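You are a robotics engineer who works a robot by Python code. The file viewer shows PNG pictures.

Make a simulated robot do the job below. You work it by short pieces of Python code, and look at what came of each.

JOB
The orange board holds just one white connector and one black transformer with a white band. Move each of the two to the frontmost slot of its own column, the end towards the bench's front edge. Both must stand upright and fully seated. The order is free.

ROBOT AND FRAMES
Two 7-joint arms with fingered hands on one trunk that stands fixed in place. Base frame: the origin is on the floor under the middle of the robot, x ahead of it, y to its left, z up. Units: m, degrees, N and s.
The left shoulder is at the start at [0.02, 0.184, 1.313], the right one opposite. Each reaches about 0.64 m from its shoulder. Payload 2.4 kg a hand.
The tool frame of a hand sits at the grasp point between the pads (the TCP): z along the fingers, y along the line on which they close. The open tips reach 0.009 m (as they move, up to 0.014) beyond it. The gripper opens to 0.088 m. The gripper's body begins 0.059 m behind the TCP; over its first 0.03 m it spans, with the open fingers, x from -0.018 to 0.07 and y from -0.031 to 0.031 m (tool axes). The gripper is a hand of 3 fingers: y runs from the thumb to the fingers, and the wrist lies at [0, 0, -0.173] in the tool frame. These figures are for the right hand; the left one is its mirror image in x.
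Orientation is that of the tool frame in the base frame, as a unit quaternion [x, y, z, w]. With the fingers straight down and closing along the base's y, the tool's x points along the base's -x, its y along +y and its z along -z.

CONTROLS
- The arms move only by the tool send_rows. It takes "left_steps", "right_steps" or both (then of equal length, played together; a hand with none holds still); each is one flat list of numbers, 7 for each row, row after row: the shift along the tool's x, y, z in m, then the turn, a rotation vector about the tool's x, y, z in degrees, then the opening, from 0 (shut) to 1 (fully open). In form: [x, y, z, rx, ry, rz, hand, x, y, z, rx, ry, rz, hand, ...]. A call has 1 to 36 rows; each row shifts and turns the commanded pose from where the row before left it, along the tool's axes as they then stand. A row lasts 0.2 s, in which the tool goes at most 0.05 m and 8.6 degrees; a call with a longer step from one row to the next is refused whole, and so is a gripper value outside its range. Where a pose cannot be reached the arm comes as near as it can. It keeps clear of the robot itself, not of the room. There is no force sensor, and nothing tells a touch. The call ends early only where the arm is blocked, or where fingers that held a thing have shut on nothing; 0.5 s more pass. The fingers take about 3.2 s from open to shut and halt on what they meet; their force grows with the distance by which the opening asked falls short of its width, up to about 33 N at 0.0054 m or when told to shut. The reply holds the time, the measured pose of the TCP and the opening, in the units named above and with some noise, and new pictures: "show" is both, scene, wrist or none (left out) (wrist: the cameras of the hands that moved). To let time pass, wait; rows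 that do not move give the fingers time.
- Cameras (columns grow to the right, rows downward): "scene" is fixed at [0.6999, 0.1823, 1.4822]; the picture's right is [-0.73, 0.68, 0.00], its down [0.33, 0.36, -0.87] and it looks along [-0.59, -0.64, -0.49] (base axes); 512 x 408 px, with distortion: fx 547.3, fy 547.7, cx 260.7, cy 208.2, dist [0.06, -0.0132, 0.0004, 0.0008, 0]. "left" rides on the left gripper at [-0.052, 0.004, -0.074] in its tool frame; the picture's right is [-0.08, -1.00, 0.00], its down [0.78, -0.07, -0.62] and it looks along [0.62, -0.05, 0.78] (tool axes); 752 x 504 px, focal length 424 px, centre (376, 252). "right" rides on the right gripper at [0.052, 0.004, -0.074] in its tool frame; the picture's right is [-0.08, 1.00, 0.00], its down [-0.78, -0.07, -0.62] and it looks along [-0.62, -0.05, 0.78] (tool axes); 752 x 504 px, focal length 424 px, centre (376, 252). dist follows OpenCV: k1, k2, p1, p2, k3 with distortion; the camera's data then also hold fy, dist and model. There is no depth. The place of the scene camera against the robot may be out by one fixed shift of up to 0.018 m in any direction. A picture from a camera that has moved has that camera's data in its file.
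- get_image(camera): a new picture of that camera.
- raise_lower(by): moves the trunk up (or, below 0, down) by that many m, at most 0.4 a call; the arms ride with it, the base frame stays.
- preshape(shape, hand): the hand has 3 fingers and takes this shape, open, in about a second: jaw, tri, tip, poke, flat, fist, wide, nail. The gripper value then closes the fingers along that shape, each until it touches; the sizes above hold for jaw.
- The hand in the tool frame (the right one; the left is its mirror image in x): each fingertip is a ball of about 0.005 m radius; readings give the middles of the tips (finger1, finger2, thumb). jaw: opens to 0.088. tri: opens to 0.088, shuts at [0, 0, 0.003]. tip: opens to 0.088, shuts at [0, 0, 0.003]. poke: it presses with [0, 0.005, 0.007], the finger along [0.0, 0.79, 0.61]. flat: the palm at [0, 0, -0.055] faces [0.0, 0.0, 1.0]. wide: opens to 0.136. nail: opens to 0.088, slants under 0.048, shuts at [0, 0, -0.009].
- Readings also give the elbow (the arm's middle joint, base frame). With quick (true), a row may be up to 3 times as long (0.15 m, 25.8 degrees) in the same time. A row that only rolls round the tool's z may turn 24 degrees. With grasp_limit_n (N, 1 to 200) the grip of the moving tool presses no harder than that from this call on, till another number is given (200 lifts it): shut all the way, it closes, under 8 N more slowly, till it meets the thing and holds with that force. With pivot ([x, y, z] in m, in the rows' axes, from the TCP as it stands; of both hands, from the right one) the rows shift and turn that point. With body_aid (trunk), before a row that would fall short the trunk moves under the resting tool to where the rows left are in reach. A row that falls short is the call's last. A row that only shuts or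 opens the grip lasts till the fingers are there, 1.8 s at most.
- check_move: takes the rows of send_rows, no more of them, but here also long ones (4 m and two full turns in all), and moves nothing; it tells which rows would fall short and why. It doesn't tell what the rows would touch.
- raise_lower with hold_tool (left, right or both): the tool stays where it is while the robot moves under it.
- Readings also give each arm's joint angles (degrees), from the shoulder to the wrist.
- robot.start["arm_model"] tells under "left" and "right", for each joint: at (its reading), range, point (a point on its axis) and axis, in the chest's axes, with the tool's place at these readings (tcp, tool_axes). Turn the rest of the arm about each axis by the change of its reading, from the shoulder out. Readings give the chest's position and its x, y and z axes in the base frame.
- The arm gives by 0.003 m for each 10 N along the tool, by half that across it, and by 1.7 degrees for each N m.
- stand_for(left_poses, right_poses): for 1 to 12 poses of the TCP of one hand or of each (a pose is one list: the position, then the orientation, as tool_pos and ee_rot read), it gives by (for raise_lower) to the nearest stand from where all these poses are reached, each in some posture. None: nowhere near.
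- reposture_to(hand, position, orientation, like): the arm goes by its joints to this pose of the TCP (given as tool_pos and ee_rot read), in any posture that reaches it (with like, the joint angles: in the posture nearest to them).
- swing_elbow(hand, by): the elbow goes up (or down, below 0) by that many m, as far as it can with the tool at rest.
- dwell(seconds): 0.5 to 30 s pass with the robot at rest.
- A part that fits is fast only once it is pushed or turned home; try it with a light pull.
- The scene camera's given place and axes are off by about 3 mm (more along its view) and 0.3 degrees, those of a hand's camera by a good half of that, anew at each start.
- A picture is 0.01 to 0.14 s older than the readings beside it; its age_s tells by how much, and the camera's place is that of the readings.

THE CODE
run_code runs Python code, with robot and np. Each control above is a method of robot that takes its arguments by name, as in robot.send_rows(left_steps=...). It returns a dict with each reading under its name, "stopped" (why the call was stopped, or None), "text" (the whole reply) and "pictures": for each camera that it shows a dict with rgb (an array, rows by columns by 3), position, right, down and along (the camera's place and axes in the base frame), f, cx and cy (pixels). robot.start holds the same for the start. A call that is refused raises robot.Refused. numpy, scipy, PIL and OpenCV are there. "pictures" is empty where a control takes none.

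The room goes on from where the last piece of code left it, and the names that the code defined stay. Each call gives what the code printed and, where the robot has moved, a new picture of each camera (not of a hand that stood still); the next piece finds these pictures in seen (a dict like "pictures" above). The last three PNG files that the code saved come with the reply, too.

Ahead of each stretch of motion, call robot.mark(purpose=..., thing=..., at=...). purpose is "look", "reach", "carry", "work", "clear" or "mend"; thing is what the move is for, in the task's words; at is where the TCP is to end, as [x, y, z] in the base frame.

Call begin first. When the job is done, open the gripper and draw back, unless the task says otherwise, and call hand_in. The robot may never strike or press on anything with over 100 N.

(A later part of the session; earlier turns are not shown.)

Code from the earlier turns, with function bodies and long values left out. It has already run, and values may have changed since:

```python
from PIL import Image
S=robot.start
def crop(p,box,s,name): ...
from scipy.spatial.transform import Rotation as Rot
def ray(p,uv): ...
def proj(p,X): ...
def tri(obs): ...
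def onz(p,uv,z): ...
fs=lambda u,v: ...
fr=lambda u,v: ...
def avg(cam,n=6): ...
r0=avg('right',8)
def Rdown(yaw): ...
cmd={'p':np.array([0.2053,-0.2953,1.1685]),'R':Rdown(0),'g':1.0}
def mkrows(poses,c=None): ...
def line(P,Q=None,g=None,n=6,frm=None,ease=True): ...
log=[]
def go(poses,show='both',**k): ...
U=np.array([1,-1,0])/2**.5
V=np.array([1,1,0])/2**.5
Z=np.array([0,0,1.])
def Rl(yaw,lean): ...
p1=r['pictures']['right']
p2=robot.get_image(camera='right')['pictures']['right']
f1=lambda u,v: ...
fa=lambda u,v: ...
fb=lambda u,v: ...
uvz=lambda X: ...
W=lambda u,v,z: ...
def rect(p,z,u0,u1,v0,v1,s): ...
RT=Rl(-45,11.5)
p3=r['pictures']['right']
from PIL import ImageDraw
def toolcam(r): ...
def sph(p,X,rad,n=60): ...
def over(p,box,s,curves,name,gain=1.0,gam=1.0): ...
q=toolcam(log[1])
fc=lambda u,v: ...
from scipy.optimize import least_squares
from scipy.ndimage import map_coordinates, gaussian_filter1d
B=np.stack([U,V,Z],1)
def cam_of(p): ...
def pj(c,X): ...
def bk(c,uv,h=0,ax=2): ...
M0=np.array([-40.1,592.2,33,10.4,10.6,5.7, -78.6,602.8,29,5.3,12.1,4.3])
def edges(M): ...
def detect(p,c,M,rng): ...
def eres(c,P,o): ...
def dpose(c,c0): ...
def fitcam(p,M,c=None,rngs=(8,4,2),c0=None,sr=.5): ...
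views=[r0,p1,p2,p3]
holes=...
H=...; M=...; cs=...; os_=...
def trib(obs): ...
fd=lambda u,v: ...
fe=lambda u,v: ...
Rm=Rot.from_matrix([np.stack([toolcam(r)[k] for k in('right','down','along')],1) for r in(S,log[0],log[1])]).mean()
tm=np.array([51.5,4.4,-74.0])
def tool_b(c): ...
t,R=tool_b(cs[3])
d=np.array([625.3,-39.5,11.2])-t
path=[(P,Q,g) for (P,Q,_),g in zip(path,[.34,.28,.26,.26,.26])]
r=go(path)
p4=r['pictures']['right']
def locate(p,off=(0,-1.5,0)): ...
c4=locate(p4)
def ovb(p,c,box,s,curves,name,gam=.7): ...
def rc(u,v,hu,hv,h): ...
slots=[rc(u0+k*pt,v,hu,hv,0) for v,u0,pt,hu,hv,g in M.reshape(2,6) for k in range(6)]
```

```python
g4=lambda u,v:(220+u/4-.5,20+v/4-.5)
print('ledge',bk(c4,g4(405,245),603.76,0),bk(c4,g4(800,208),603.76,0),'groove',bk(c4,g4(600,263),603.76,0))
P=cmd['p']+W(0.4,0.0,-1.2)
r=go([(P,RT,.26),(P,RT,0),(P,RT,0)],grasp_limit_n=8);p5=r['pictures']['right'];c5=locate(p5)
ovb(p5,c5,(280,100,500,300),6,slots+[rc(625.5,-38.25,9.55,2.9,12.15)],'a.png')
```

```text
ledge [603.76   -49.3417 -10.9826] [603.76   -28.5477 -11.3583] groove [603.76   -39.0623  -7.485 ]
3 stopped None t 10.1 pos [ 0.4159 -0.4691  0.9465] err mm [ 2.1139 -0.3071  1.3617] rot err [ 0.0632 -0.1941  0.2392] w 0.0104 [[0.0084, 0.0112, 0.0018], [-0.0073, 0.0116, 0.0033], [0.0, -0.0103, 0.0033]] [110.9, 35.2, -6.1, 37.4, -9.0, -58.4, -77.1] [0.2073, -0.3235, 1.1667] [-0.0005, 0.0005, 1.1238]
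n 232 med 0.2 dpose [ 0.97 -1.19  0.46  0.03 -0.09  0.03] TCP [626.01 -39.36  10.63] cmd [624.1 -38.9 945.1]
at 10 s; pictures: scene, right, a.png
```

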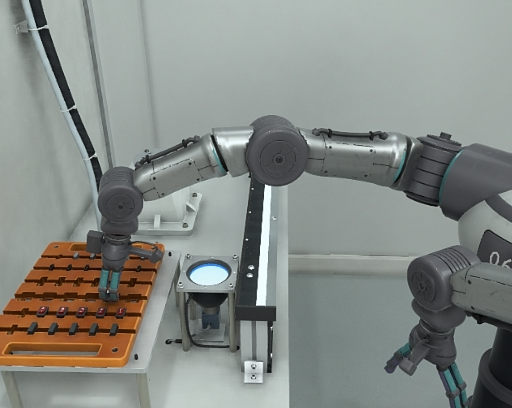

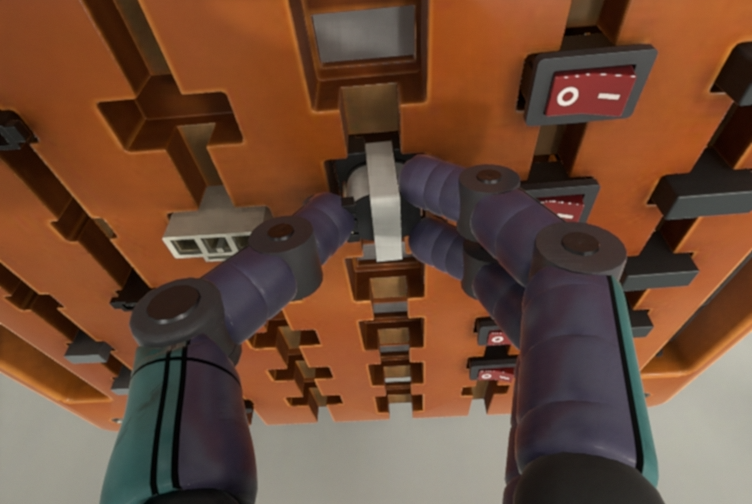

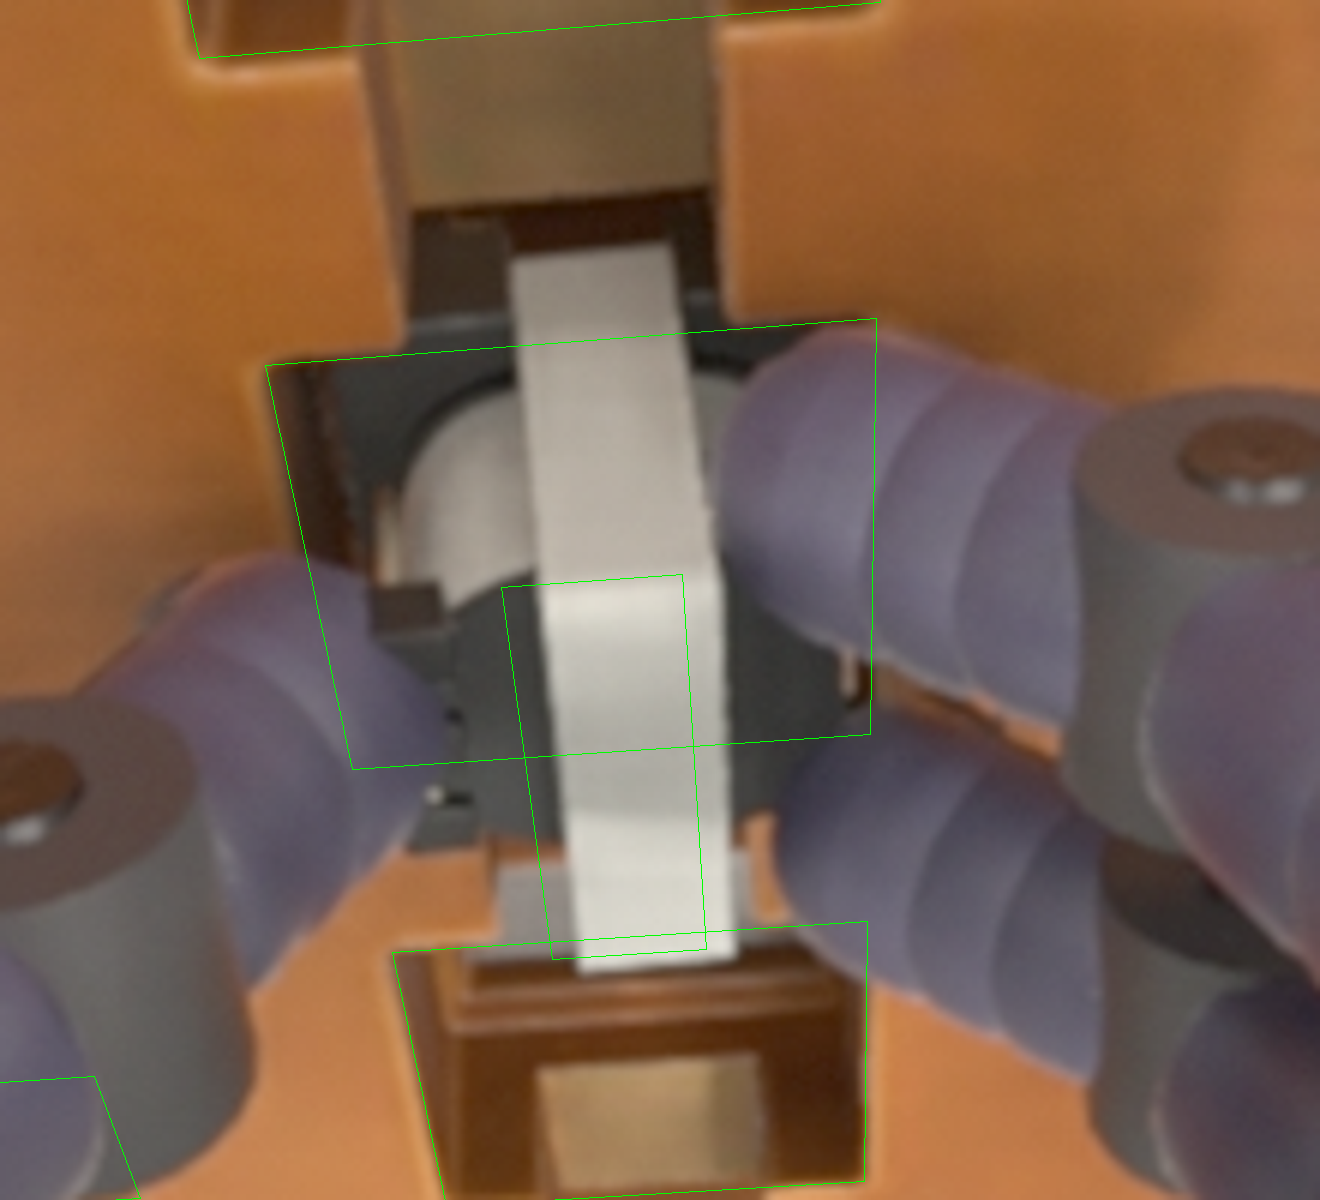

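```python
TB=np.array([[-9.55,-2.9,-18],[-9.55,2.9,-18],[-9.55,-2.9,0],[-9.55,2.9,0],[9.55,-2.9,0],[9.55,2.9,0]])+[0,0,23.3]  # origin: middle of the base's underside
def place(x,P): return Rot.from_rotvec(x[3:],degrees=True).apply(P)+x[:3]
def fitpts(c,P,uv,x0,sg=(3,3,3,6,6,6)):
    x0=np.array(x0,float)
    f=lambda x:np.r_[(pj(c,place(x,P))-uv).ravel()/.4,(x-x0)/sg]
    s=least_squares(f,x0);print('pose',s.x.round(2),'sd',np.sqrt(np.diag(np.linalg.inv(s.jac.T@s.jac))).round(2),'rms px',(np.sqrt(np.mean(s.fun[:-6]**2))*.4).round(2));return s.x
g5=lambda u,v:(280+u/6-.5,100+v/6-.5)
x3=fitpts(cs[3],TB,np.array([fd(*a) for a in[(419,177),(616,164),(431,515),(643,503),(476,1063),(671,1052)]]),[625.5,-38.3,-11.15,0,0,0])
x4=fitpts(c4,TB,np.array([g4(*a) for a in[(581,484),(686,477),(588,707),(702,700),(610,949),(714,943)]]),[625.5,-38.3,-11.15,0,0,0])
x5=fitpts(c5,TB,np.array([g5(*a) for a in[(512,260),(671,244),(546,591),(720,575),(579,972),(736,959)]]),[625.5,-38.3,-11.15,0,0,0])
```

```text
pose [625.   -38.34 -10.01  -0.18  -1.07  -0.42] sd [0.27 0.12 0.38 0.32 0.33 0.3 ] rms px 0.21
pose [625.21 -38.51 -11.06  -0.53   0.69  -1.03] sd [0.23 0.1  0.24 0.26 0.27 0.25] rms px 0.29
pose [625.62 -38.27 -10.48  -2.94  -0.89  -0.86] sd [0.22 0.1  0.22 0.26 0.27 0.25] rms px 0.29
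at 10 s; pictures: none, as the robot has not moved
```

```python
def moved(piv,d,rv=(0,0,0),frm=None):
    p,R=frm[:2] if frm else (cmd['p'],cmd['R'])
    Q=Rot.from_rotvec(B@np.array(rv,float),degrees=True);o=W(piv[0],piv[1],piv[2]+936)
    return (o+Q.apply(p-o)+W(*d),Q*R,cmd['g'])
robot.mark(purpose='carry',thing='black transformer with a white band',at=list(W(592.3,-40,946)))
path=[moved(x5[:3],(0,-.2*f,h),np.array([2.6,0,0.5])*f) for h,f in[(2,.5),(6,1),(11,1),(16,1),(20,1)]]
r=go(path);p6=r['pictures']['right'];c6=locate(p6)
def carry(x,ca,cb):
    Q=Rot.from_rotvec(cb[3:])*Rot.from_rotvec(ca[3:]).inv()
    return np.r_[cb[:3]+Q.apply(x[:3]-ca[:3]),(Q*Rot.from_rotvec(x[3:],degrees=True)).as_rotvec(degrees=True)]
x6=carry(x5,c5,c6);print(x6)
ovb(p6,c6,(280,100,500,300),6,[place(x6,TB[[2,0,1,3,2,4,5,3]])],'a.png',gam=.6)
crop(r['pictures']['scene'],(80,252,155,322),12,'b.png')
```

```text
4 stopped None t 11.4 pos [ 0.415  -0.4706  0.9645] err mm [ 1.9871 -1.0207 -0.5895] rot err [-0.0583  0.063  -0.2827] w 0.0093 [[0.0084, 0.0112, 0.0018], [-0.0073, 0.01, 0.0044], [0.0, -0.0103, 0.0033]] [114.5, 36.4, -6.1, 38.0, -8.9, -60.1, -78.2] [0.206, -0.3275, 1.1795] [-0.0003, 0.0005, 1.1238]
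n 213 med 0.2 dpose [ 1.79 -1.71  0.83  0.05 -0.25  0.08] TCP [626.51 -40.52  28.88] cmd [624.1 -40.  965.1]
[626.0938 -38.5644   7.837   -0.598   -0.7746  -0.8632]
at 11 s; pictures: scene, right, a.png, b.png
```

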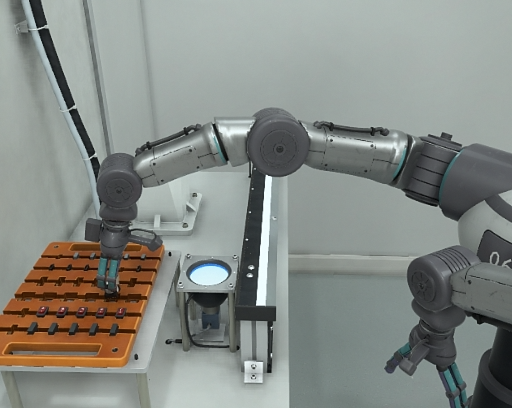

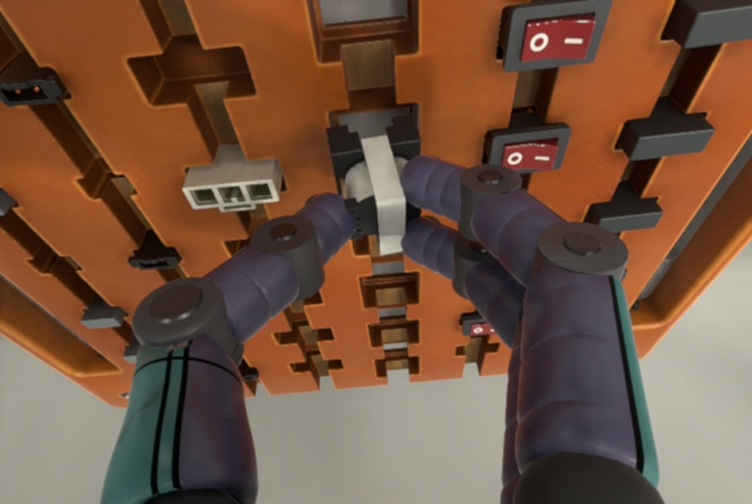

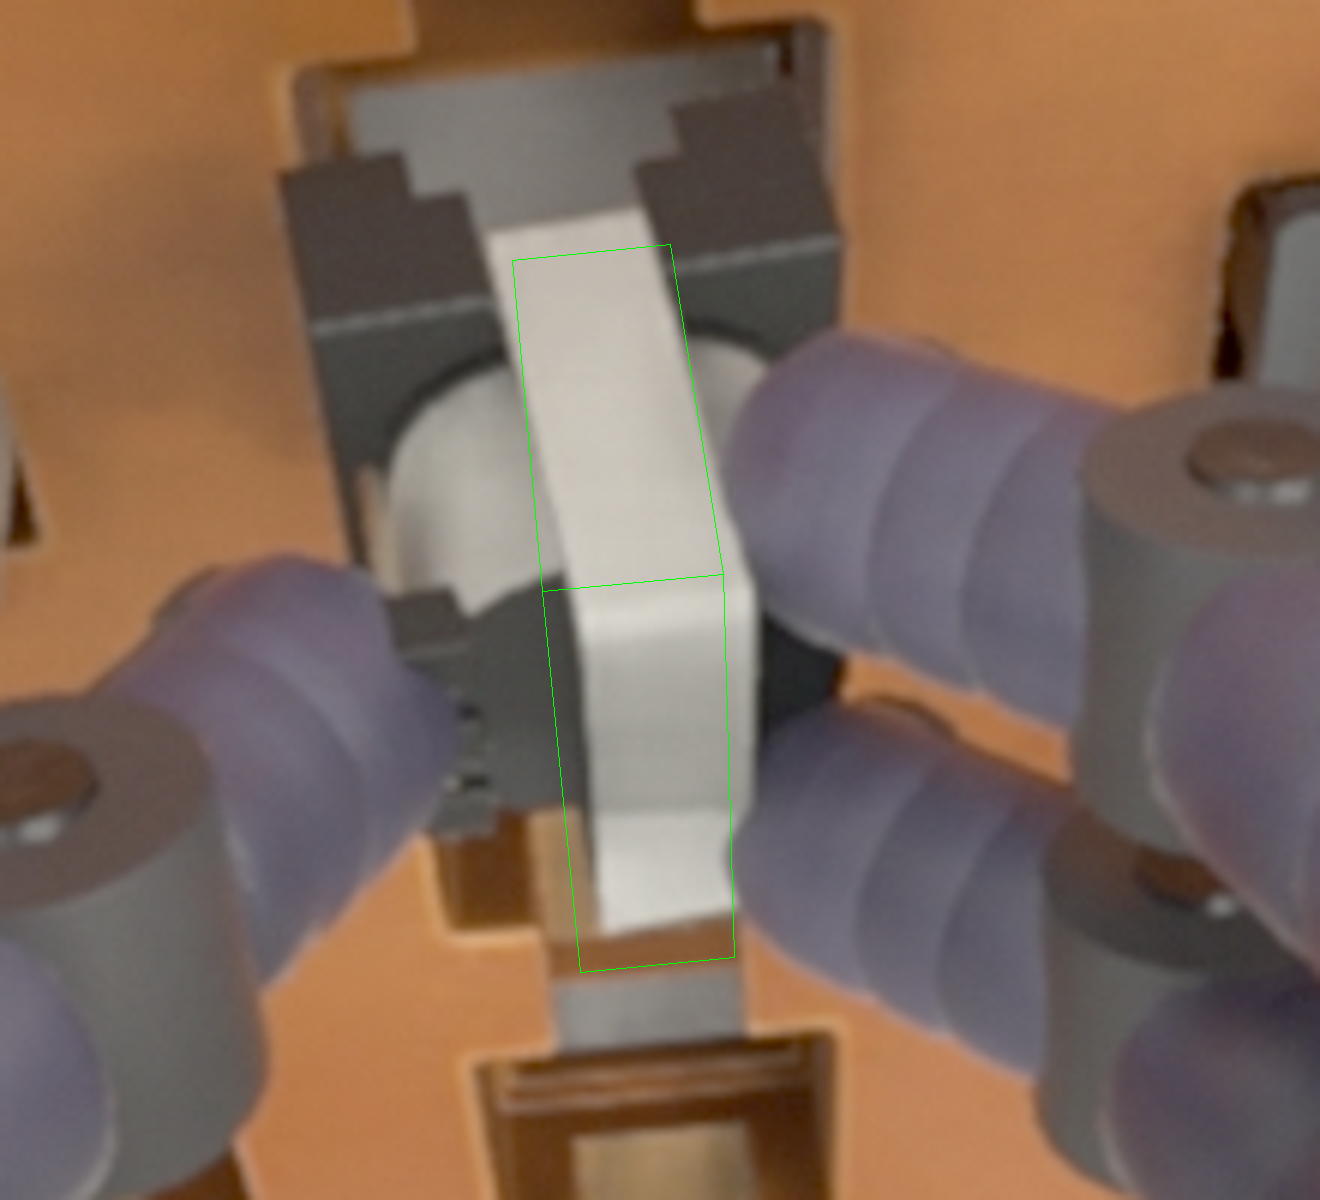

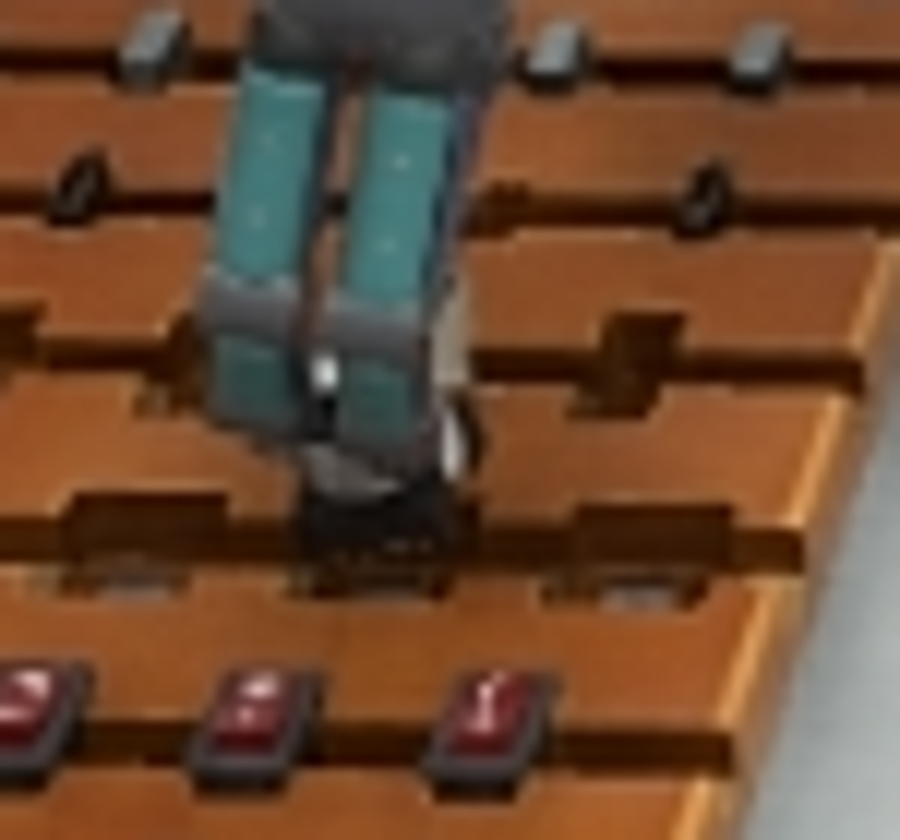

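```python
x6=fitpts(c6,TB[:5],np.array([g5(*a) for a in[(488,233),(644,209),(583,622),(757,597),(603,934)]]),x6,sg=(3,3,3,15,15,15))
def inpart(c,x,uv,val,ax):
    R=Rot.from_rotvec(x[3:],degrees=True);cc=np.r_[R.inv().apply(c[:3]-x[:3]),(R.inv()*Rot.from_rotvec(c[3:])).as_rotvec()];return bk(cc,uv,val,ax)
for a in[(278,176),(793,84),(310,331),(843,235),(404,153),(672,107)]:print(inpart(c6,x6,g5(*a),-9.55,0).round(2))
for a in[(390,603),(455,590),(433,838),(497,828)]:print(inpart(c6,x6,g5(*a),19.35,2).round(2))
ovb(p6,c6,(315,100,435,260),8,[],'a.png',gam=.9)
ovb(p6,c6,(315,100,435,260),8,[place(x6,TB[[2,0,1,3,2,4,5,3]])],'b.png',gam=.5)
```

```text
pose [623.41 -40.03   6.84  -6.81   8.46  -1.03] sd [0.24 0.1  0.28 0.27 0.31 0.32] rms px 0.32
[-9.55 -9.84  0.56]
[-9.55  9.5   0.17]
[-9.55 -9.72  8.52]
[-9.55  9.42  8.22]
[-9.55 -5.16  0.44]
[-9.55  4.89  0.34]
[-7.44 -8.75 19.35]
[-7.52 -6.54 19.35]
[ 6.9  -8.61 19.35]
[ 7.01 -6.13 19.35]
at 11 s; pictures: a.png, b.png
```

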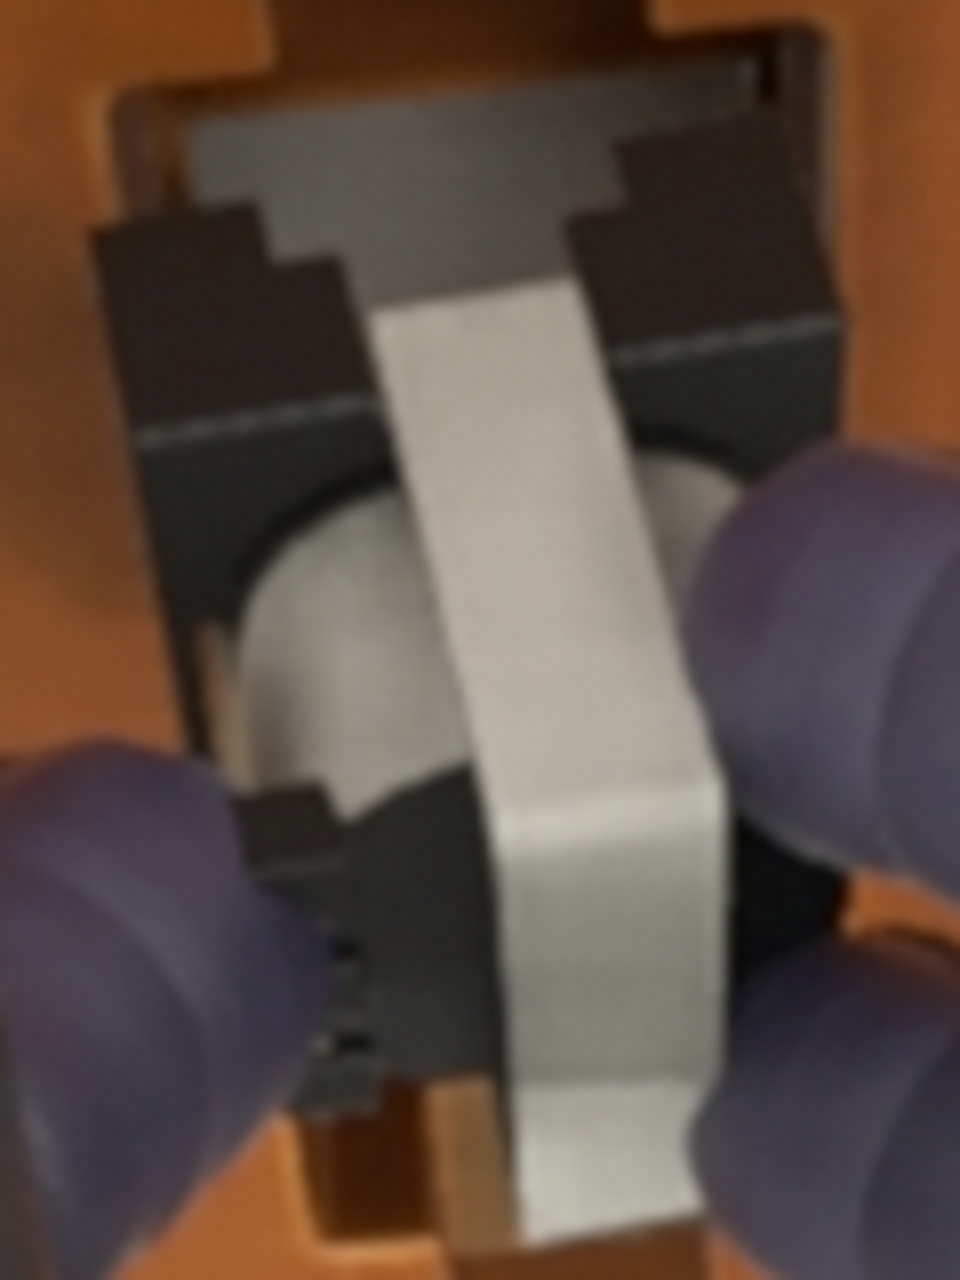

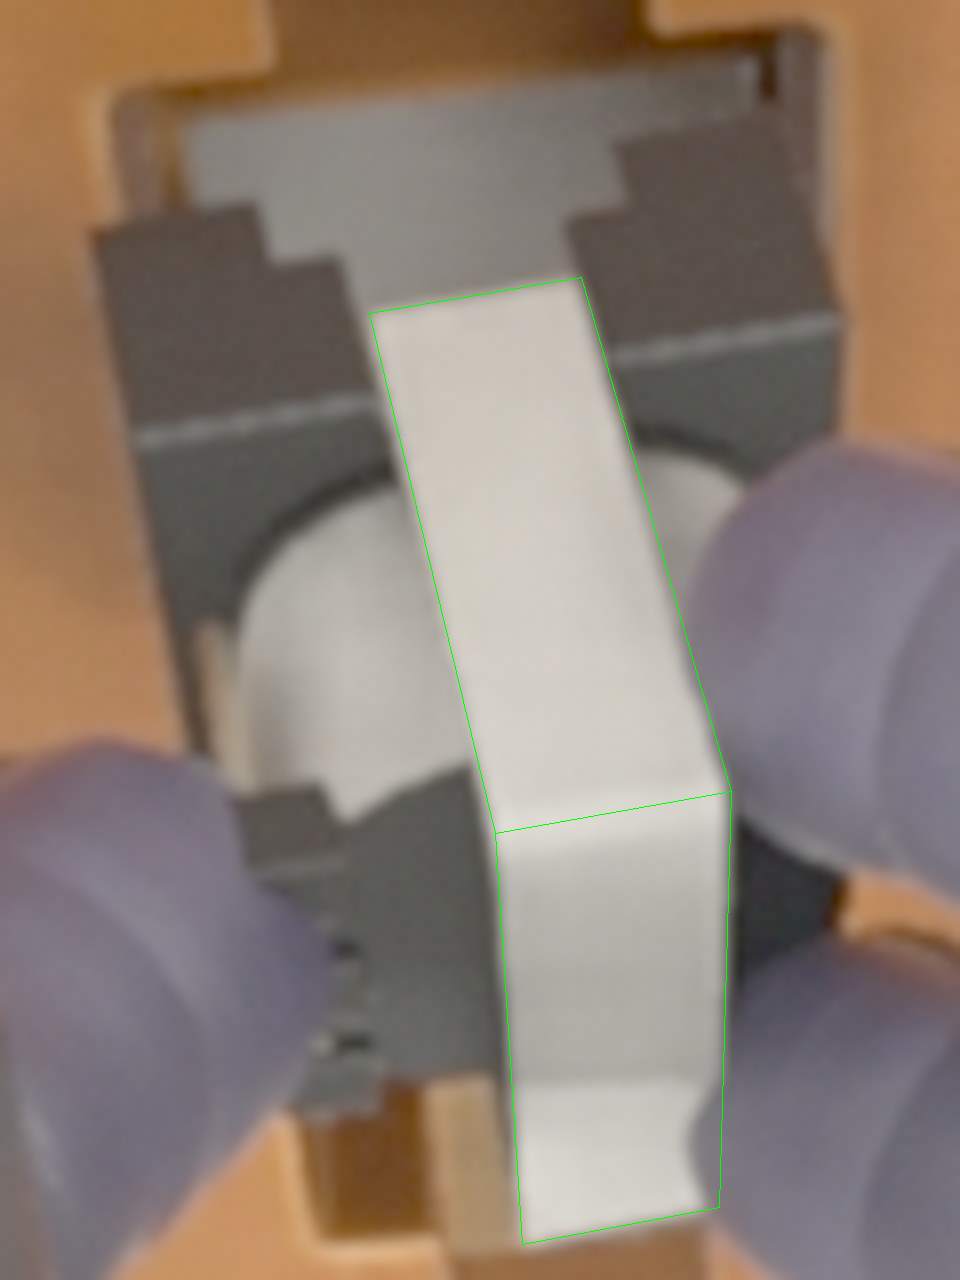

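```python
def tips_part(r,c,x):
    t,R=tool_b(c);T=t+R.apply(np.array(r['right_fingertips'])*1e3)
    return Rot.from_rotvec(x[3:],degrees=True).inv().apply(T-x[:3]).round(1)
print(tips_part(log[3],c5,x5));print(tips_part(log[4],c6,x6))
d=np.array([593.3,-38.7,5.5])-x6[:3]
path=[moved(x6[:3],d*f+[0,0,b],-x6[3:]*e) for f,e,b in[(.1,.25,1),(.32,.55,2),(.6,.85,2),(.85,1,1.5),(1,1,0)]]
r=go(path);p7=r['pictures']['right'];c7=locate(p7)
x7=carry(x6,c6,c7);print(x7)
BF=np.array([[-9.55,-9.8,.4],[-9.55,9.45,.3],[-9.55,9.45,8.3],[-9.55,-9.8,8.45],[-9.55,-9.8,.4]])
ovb(p7,c7,(305,85,445,260),7,[place(x7,TB[[2,0,1,3,2,4,5,3]]),place(x7,BF),slots[0]],'a.png',gam=.6)
crop(r['pictures']['scene'],(90,252,165,322),12,'b.png')
```

```text
[[ -7.4   9.   18.3]
 [  8.3   9.7  19.8]
 [  1.6 -12.3  17.2]]
[[ -7.8   8.4  19.3]
 [  7.8   7.4  22.1]
 [  1.4 -12.7  17.4]]
5 stopped None t 12.8 pos [ 0.3901 -0.4469  0.9645] err mm [1.611  0.0185 1.0502] rot err [-0.0727  0.2149  0.042 ] w 0.0093 [[0.0084, 0.0112, 0.0018], [-0.0073, 0.01, 0.0044], [0.0, -0.0103, 0.0033]] [137.6, 37.6, -15.7, 77.2, -13.7, -29.8, -75.8] [0.1621, -0.3355, 1.2417] [-0.0004, 0.0005, 1.1238]
n 216 med 0.21 dpose [ 1.2  -0.69  0.42  0.01 -0.41  0.1 ] TCP [593.18 -41.74  28.33] cmd [590.7 -41.3 963.4]
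[593.2731 -38.7059   6.2838  -0.1173   0.0537   0.345 ]
at 13 s; pictures: scene, right, a.png, b.png
```

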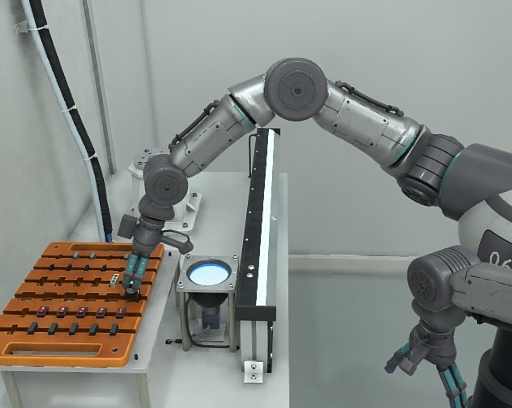

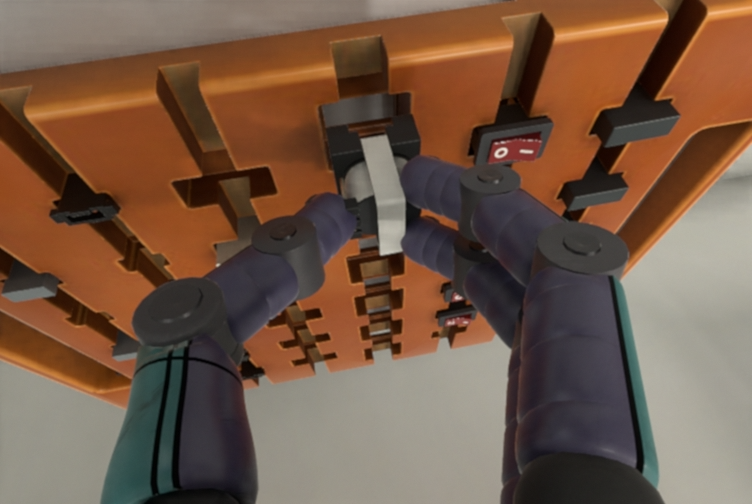

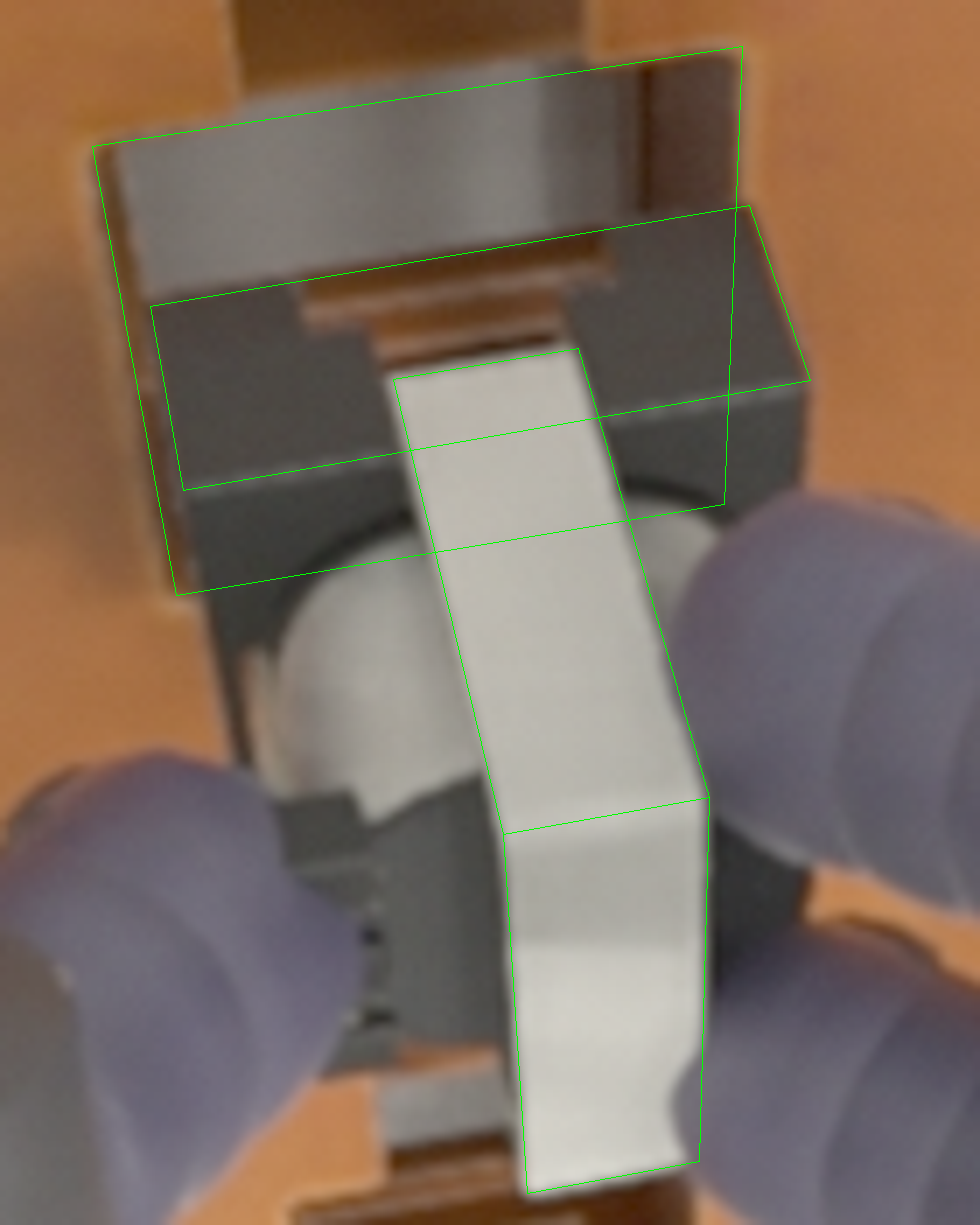

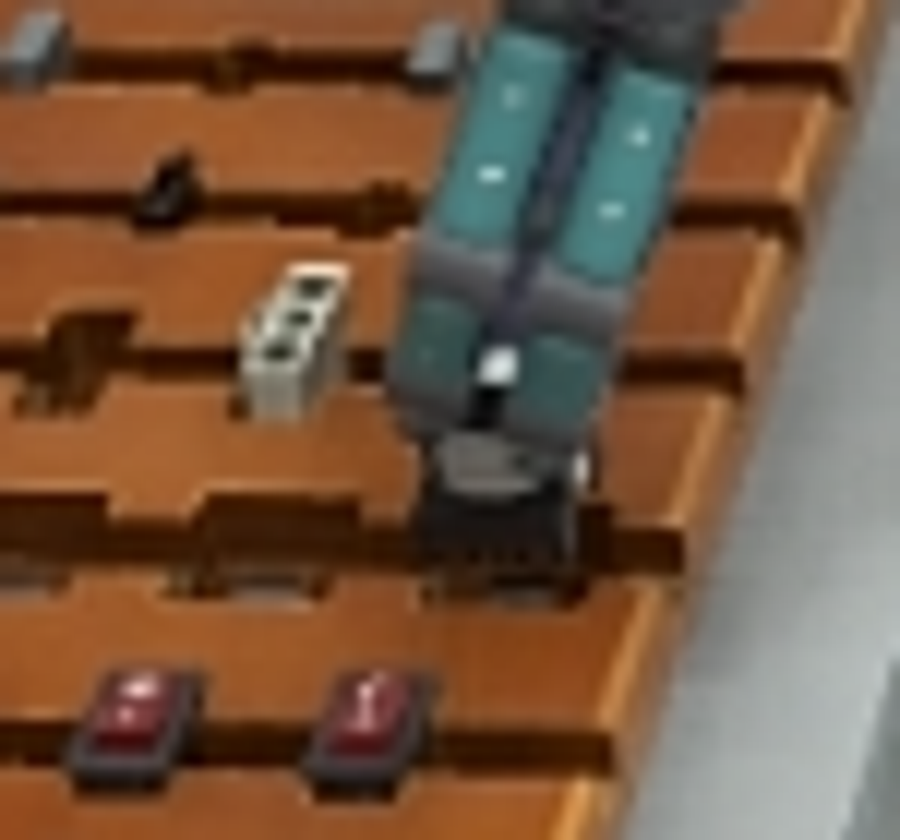

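```python
path=[moved(x7[:3],(0,0.15,-h)) for h in(3,5.5,7.5,9.5)]
r=go(path);p8=r['pictures']['right'];c8=locate(p8)
x8=carry(x6,c6,c8);print(x8)
ovb(p8,c8,(305,85,445,260),7,[place(x8,TB[[2,0,1,3,2,4,5,3]]),place(x8,BF),slots[0]],'a.png',gam=.6)
```

```text
6 stopped None t 14.0 pos [ 0.3893 -0.4471  0.9526] err mm [ 0.7049 -0.2876 -1.3498] rot err [-0.0727  0.2149  0.042 ] w 0.0093 [[0.0084, 0.0112, 0.0018], [-0.0073, 0.01, 0.0044], [0.0, -0.0103, 0.0033]] [135.8, 38.1, -14.9, 77.2, -13.7, -28.4, -75.8] [0.1653, -0.3366, 1.2396] [-0.0004, 0.0005, 1.1238]
n 238 med 0.21 dpose [ 1.03 -2.57  0.83 -0.01 -0.22  0.09] TCP [593.21 -41.1   18.42] cmd [590.7 -41.2 953.9]
[593.2659 -38.0745  -3.6328  -0.1439   0.1496   0.3477]
at 14 s; pictures: scene, right, a.png
```

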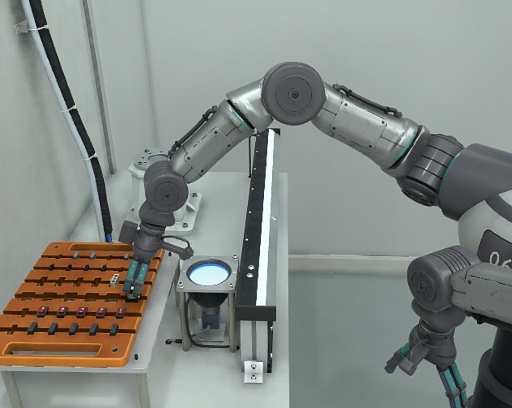

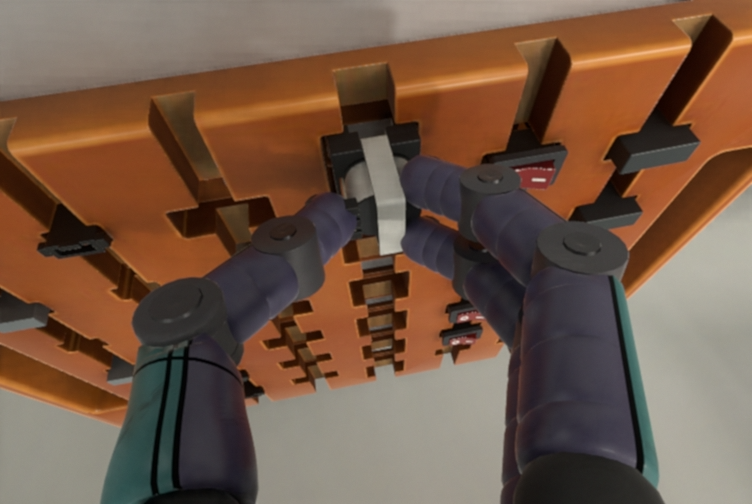

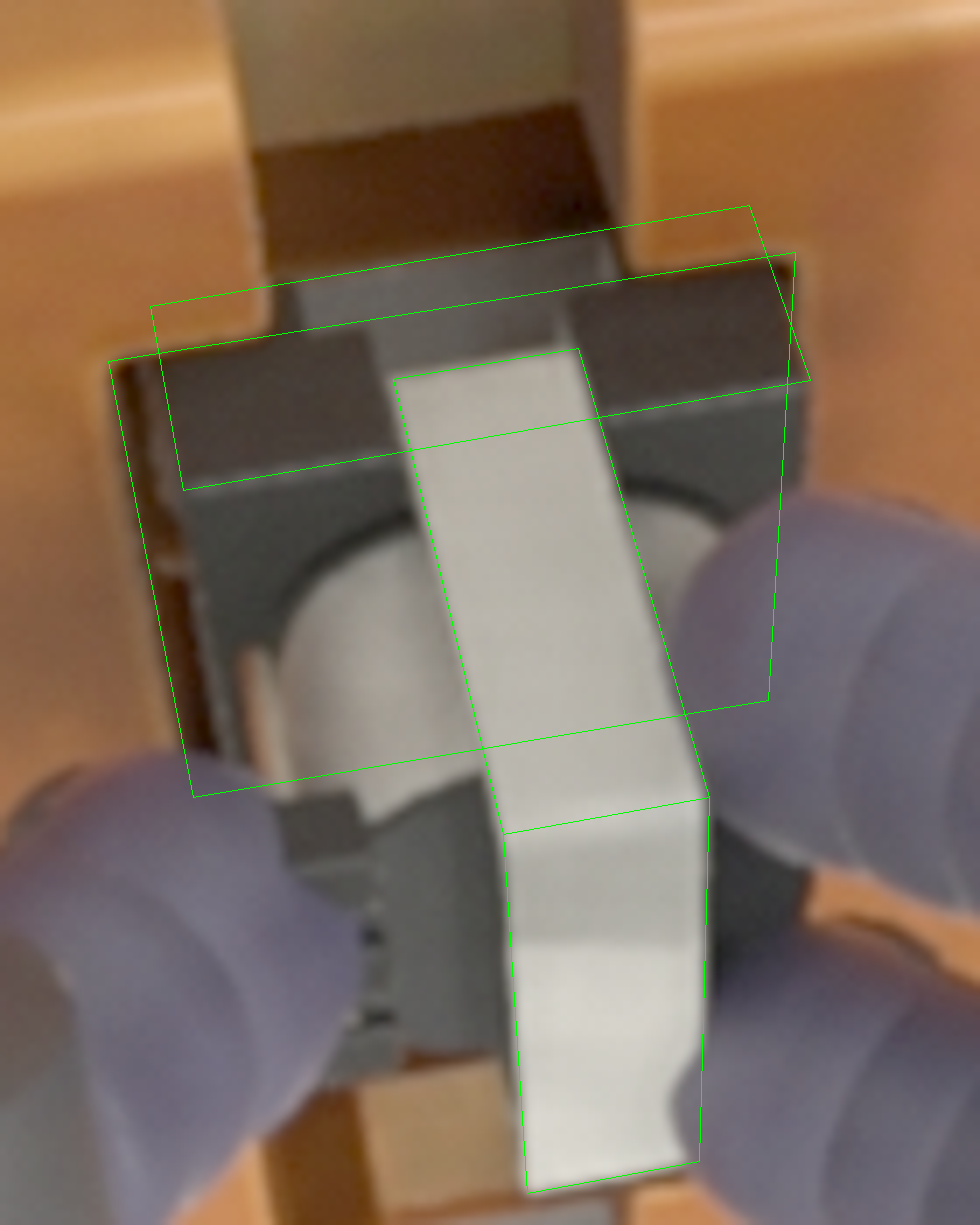

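```python
path=[moved(x8[:3],(0,-0.4,-h)) for h in(3,5.5,7.3,8.4)]
r=go(path);p9=r['pictures']['right'];c9=locate(p9)
x9=carry(x6,c6,c9);print(x9)
ovb(p9,c9,(305,85,445,260),7,[place(x9,TB[[2,0,1,3,2,4,5,3]]),place(x9,BF),slots[0]],'a.png',gam=.6)
```

```text
7 stopped None t 15.0 pos [ 0.3899 -0.4476  0.9478] err mm [ 1.5878 -0.5047  2.2502] rot err [-0.0304  0.3191  0.0432] w 0.0089 [[0.0084, 0.0112, 0.0018], [-0.0071, 0.0099, 0.0027], [0.0, -0.0103, 0.0033]] [134.4, 38.6, -14.3, 76.6, -13.7, -27.7, -76.1] [0.1691, -0.3385, 1.2301] [-0.0005, 0.0006, 1.1239]
n 240 med 0.2 dpose [ 1.65 -1.68  0.4  -0.01 -0.25 -0.07] TCP [593.86 -41.66  11.73] cmd [590.7 -41.6 945.5]
[593.9096 -38.6688 -10.3233  -0.2405   0.185    0.3332]
at 15 s; pictures: scene, right, a.png
```

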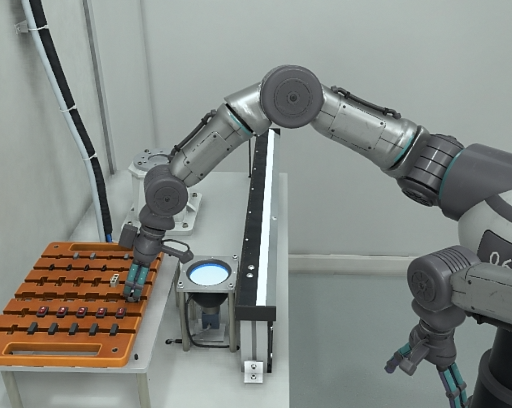

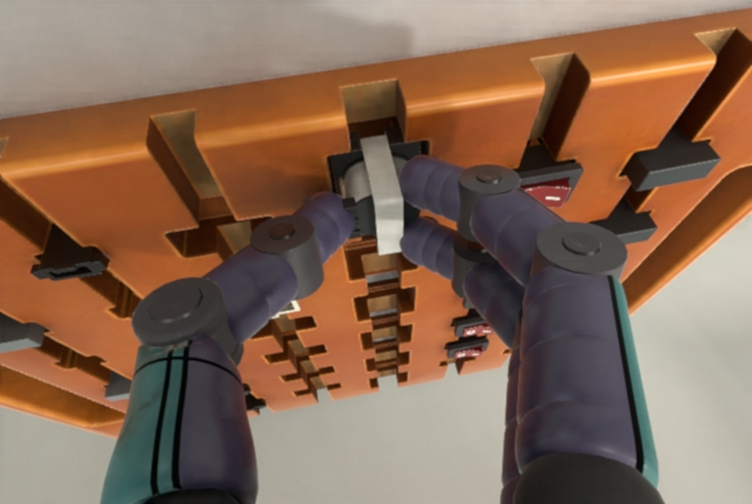

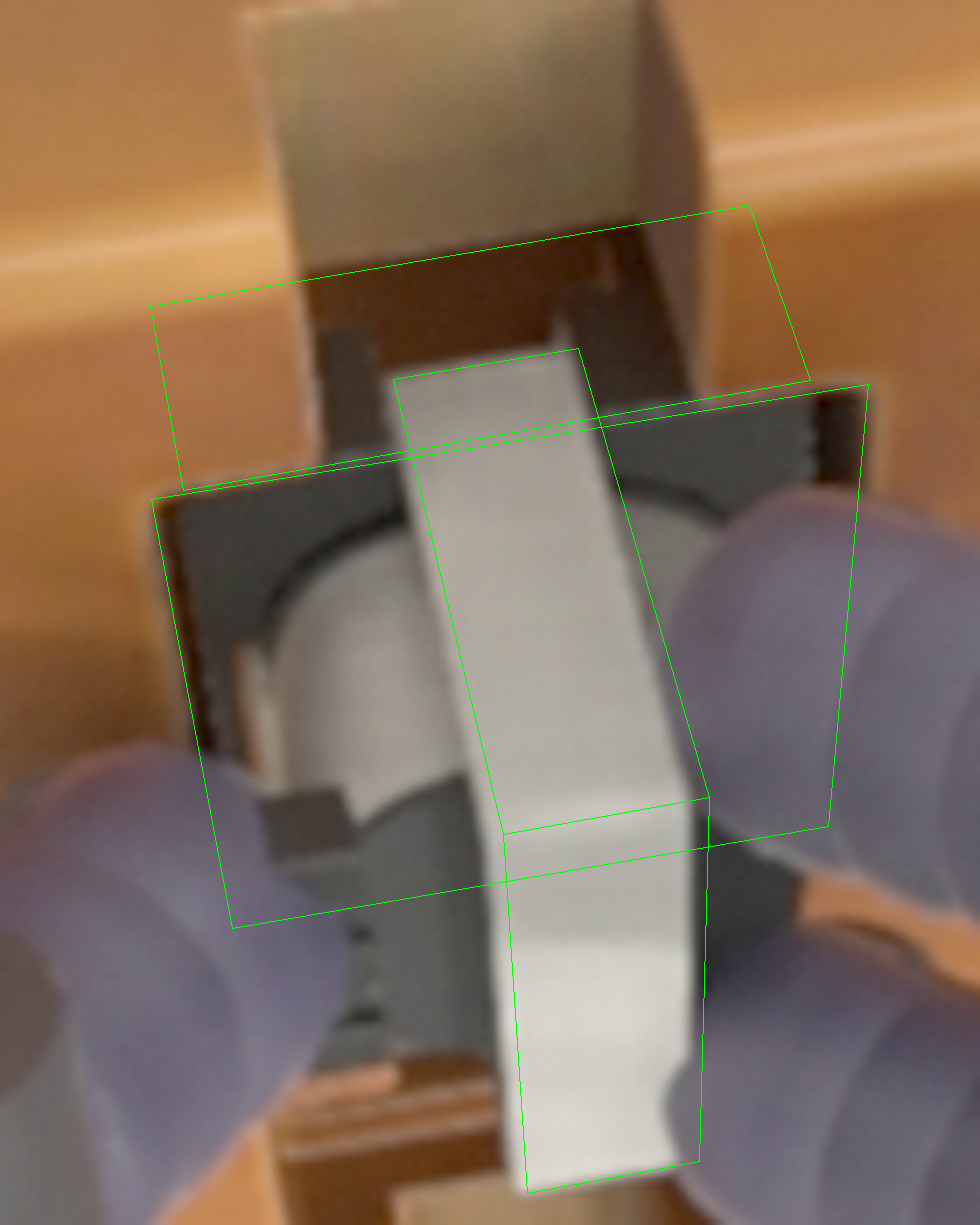

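```python
robot.mark(purpose='clear',thing='black transformer with a white band',at=list(cmd['p']+W(0,0,20)))
P,Q=cmd['p'],cmd['R']
path=[(P,Q,.17)]+[(P+W(0,0,h),Q,.19) for h in(2.5,7,13,20)]
r=go(path);p10=r['pictures']['right'];c10=locate(p10)
xs=np.array([593.3,-38.75,-11.15,0,0,0])
ovb(p10,c10,(305,45,445,220),7,[place(xs,TB[[2,0,1,3,2,4,5,3]]),slots[0]],'a.png',gam=.6)
```

```text
8 stopped None t 17.1 pos [ 0.3901 -0.4489  0.9671] err mm [ 1.7878 -1.8047  1.5502] rot err [-0.0304  0.3191  0.0432] w 0.0157 [[0.0081, 0.0123, 0.0031], [-0.0082, 0.013, 0.0036], [-0.0003, -0.0146, 0.0026]] [137.9, 37.7, -15.7, 77.1, -13.9, -30.2, -75.8] [0.1597, -0.3365, 1.2443] [-0.0004, 0.0005, 1.1238]
n 274 med 0.21 dpose [ 0.81 -0.74  0.08  0.01 -0.32  0.03] TCP [593.28 -42.58  29.57] cmd [590.7 -41.6 965.5]
at 17 s; pictures: scene, right, a.png
```

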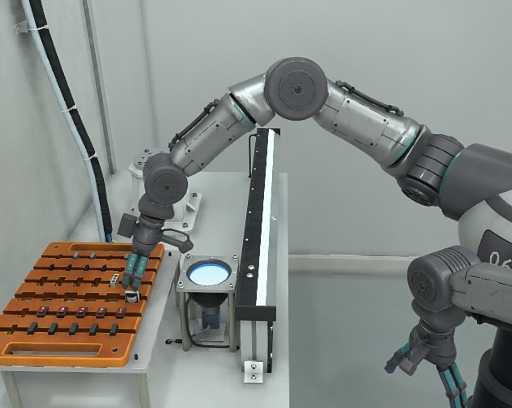

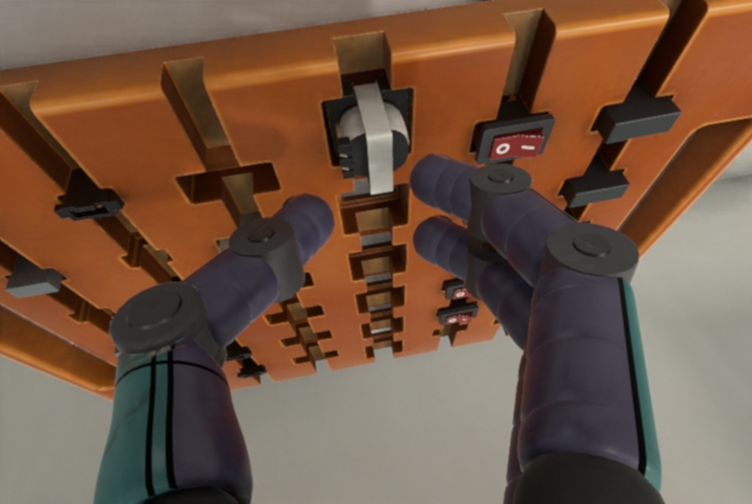

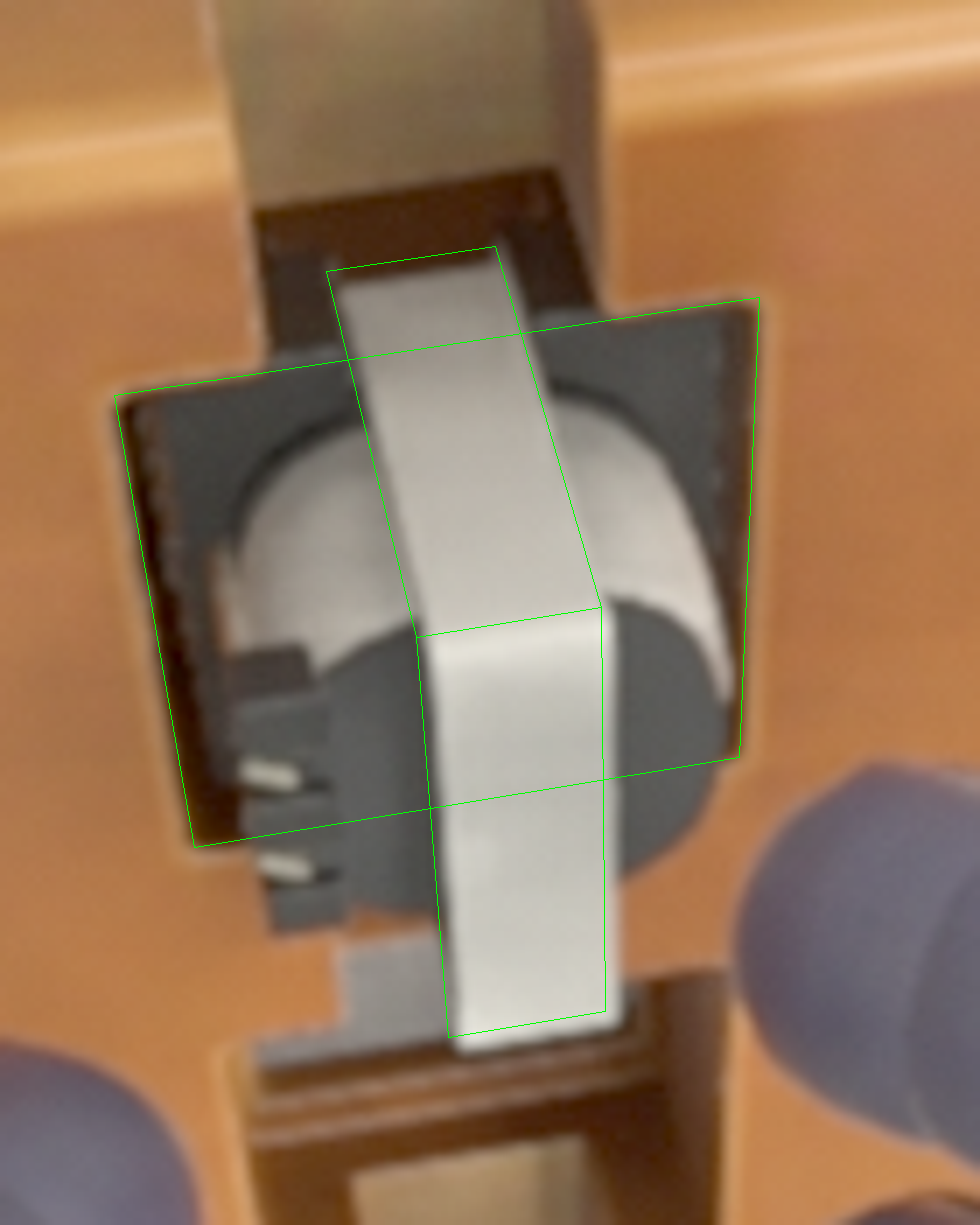

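```python
robot.mark(purpose='reach',thing='white connector',at=list(W(631,-77,944.5)))
RC=Rl(-135,10.3)
path=line(W(628,-76.5,961),RC,0.19,n=15)
print(RC.as_matrix())
ck=robot.check_move(right_steps=mkrows(path+[(W(630.5,-76.5,943),RC,.19)]));print(ck['text'])
if 'every row' in ck['text']:
    r=go(path);p11=r['pictures']['right'];c11=locate(p11,(0,0,0))
    ovb(p11,c11,(220,0,540,300),4,slots+[rc(631.7,-76.9,3.65,11.4,7.75),place(xs,TB[[2,0,1,3,2,4,5,3]])],'a.png')
```

```text
[[ 0.7071  0.6957  0.1264]
 [ 0.7071 -0.6957 -0.1264]
 [-0.      0.1788 -0.9839]]
every row is in reach
right fingertips at the last pose, as now bent (base frame): [[0.408, -0.504, 0.943], [0.397, -0.516, 0.942], [0.383, -0.491, 0.938]]
9 stopped None t 20.6 pos [ 0.3923 -0.4999  0.9607] err mm [ 2.3306 -1.7433 -0.3   ] rot err [ 0.2667 -0.0724  0.226 ] w 0.0162 [[0.0079, 0.0139, 0.0043], [-0.0082, 0.013, 0.0036], [-0.0003, -0.0146, 0.0026]] [109.8, 34.4, -26.0, 32.6, 14.5, -64.3, 0.6] [0.2058, -0.3267, 1.1673] [-0.0004, 0.0005, 1.1238]
n 19 med 0.15 dpose [-1.48  1.05  1.28 -0.12  0.04 -0.  ] TCP [629.72 -74.07  25.69] cmd [628.  -76.5 961. ]
at 21 s; pictures: scene, right, a.png
```

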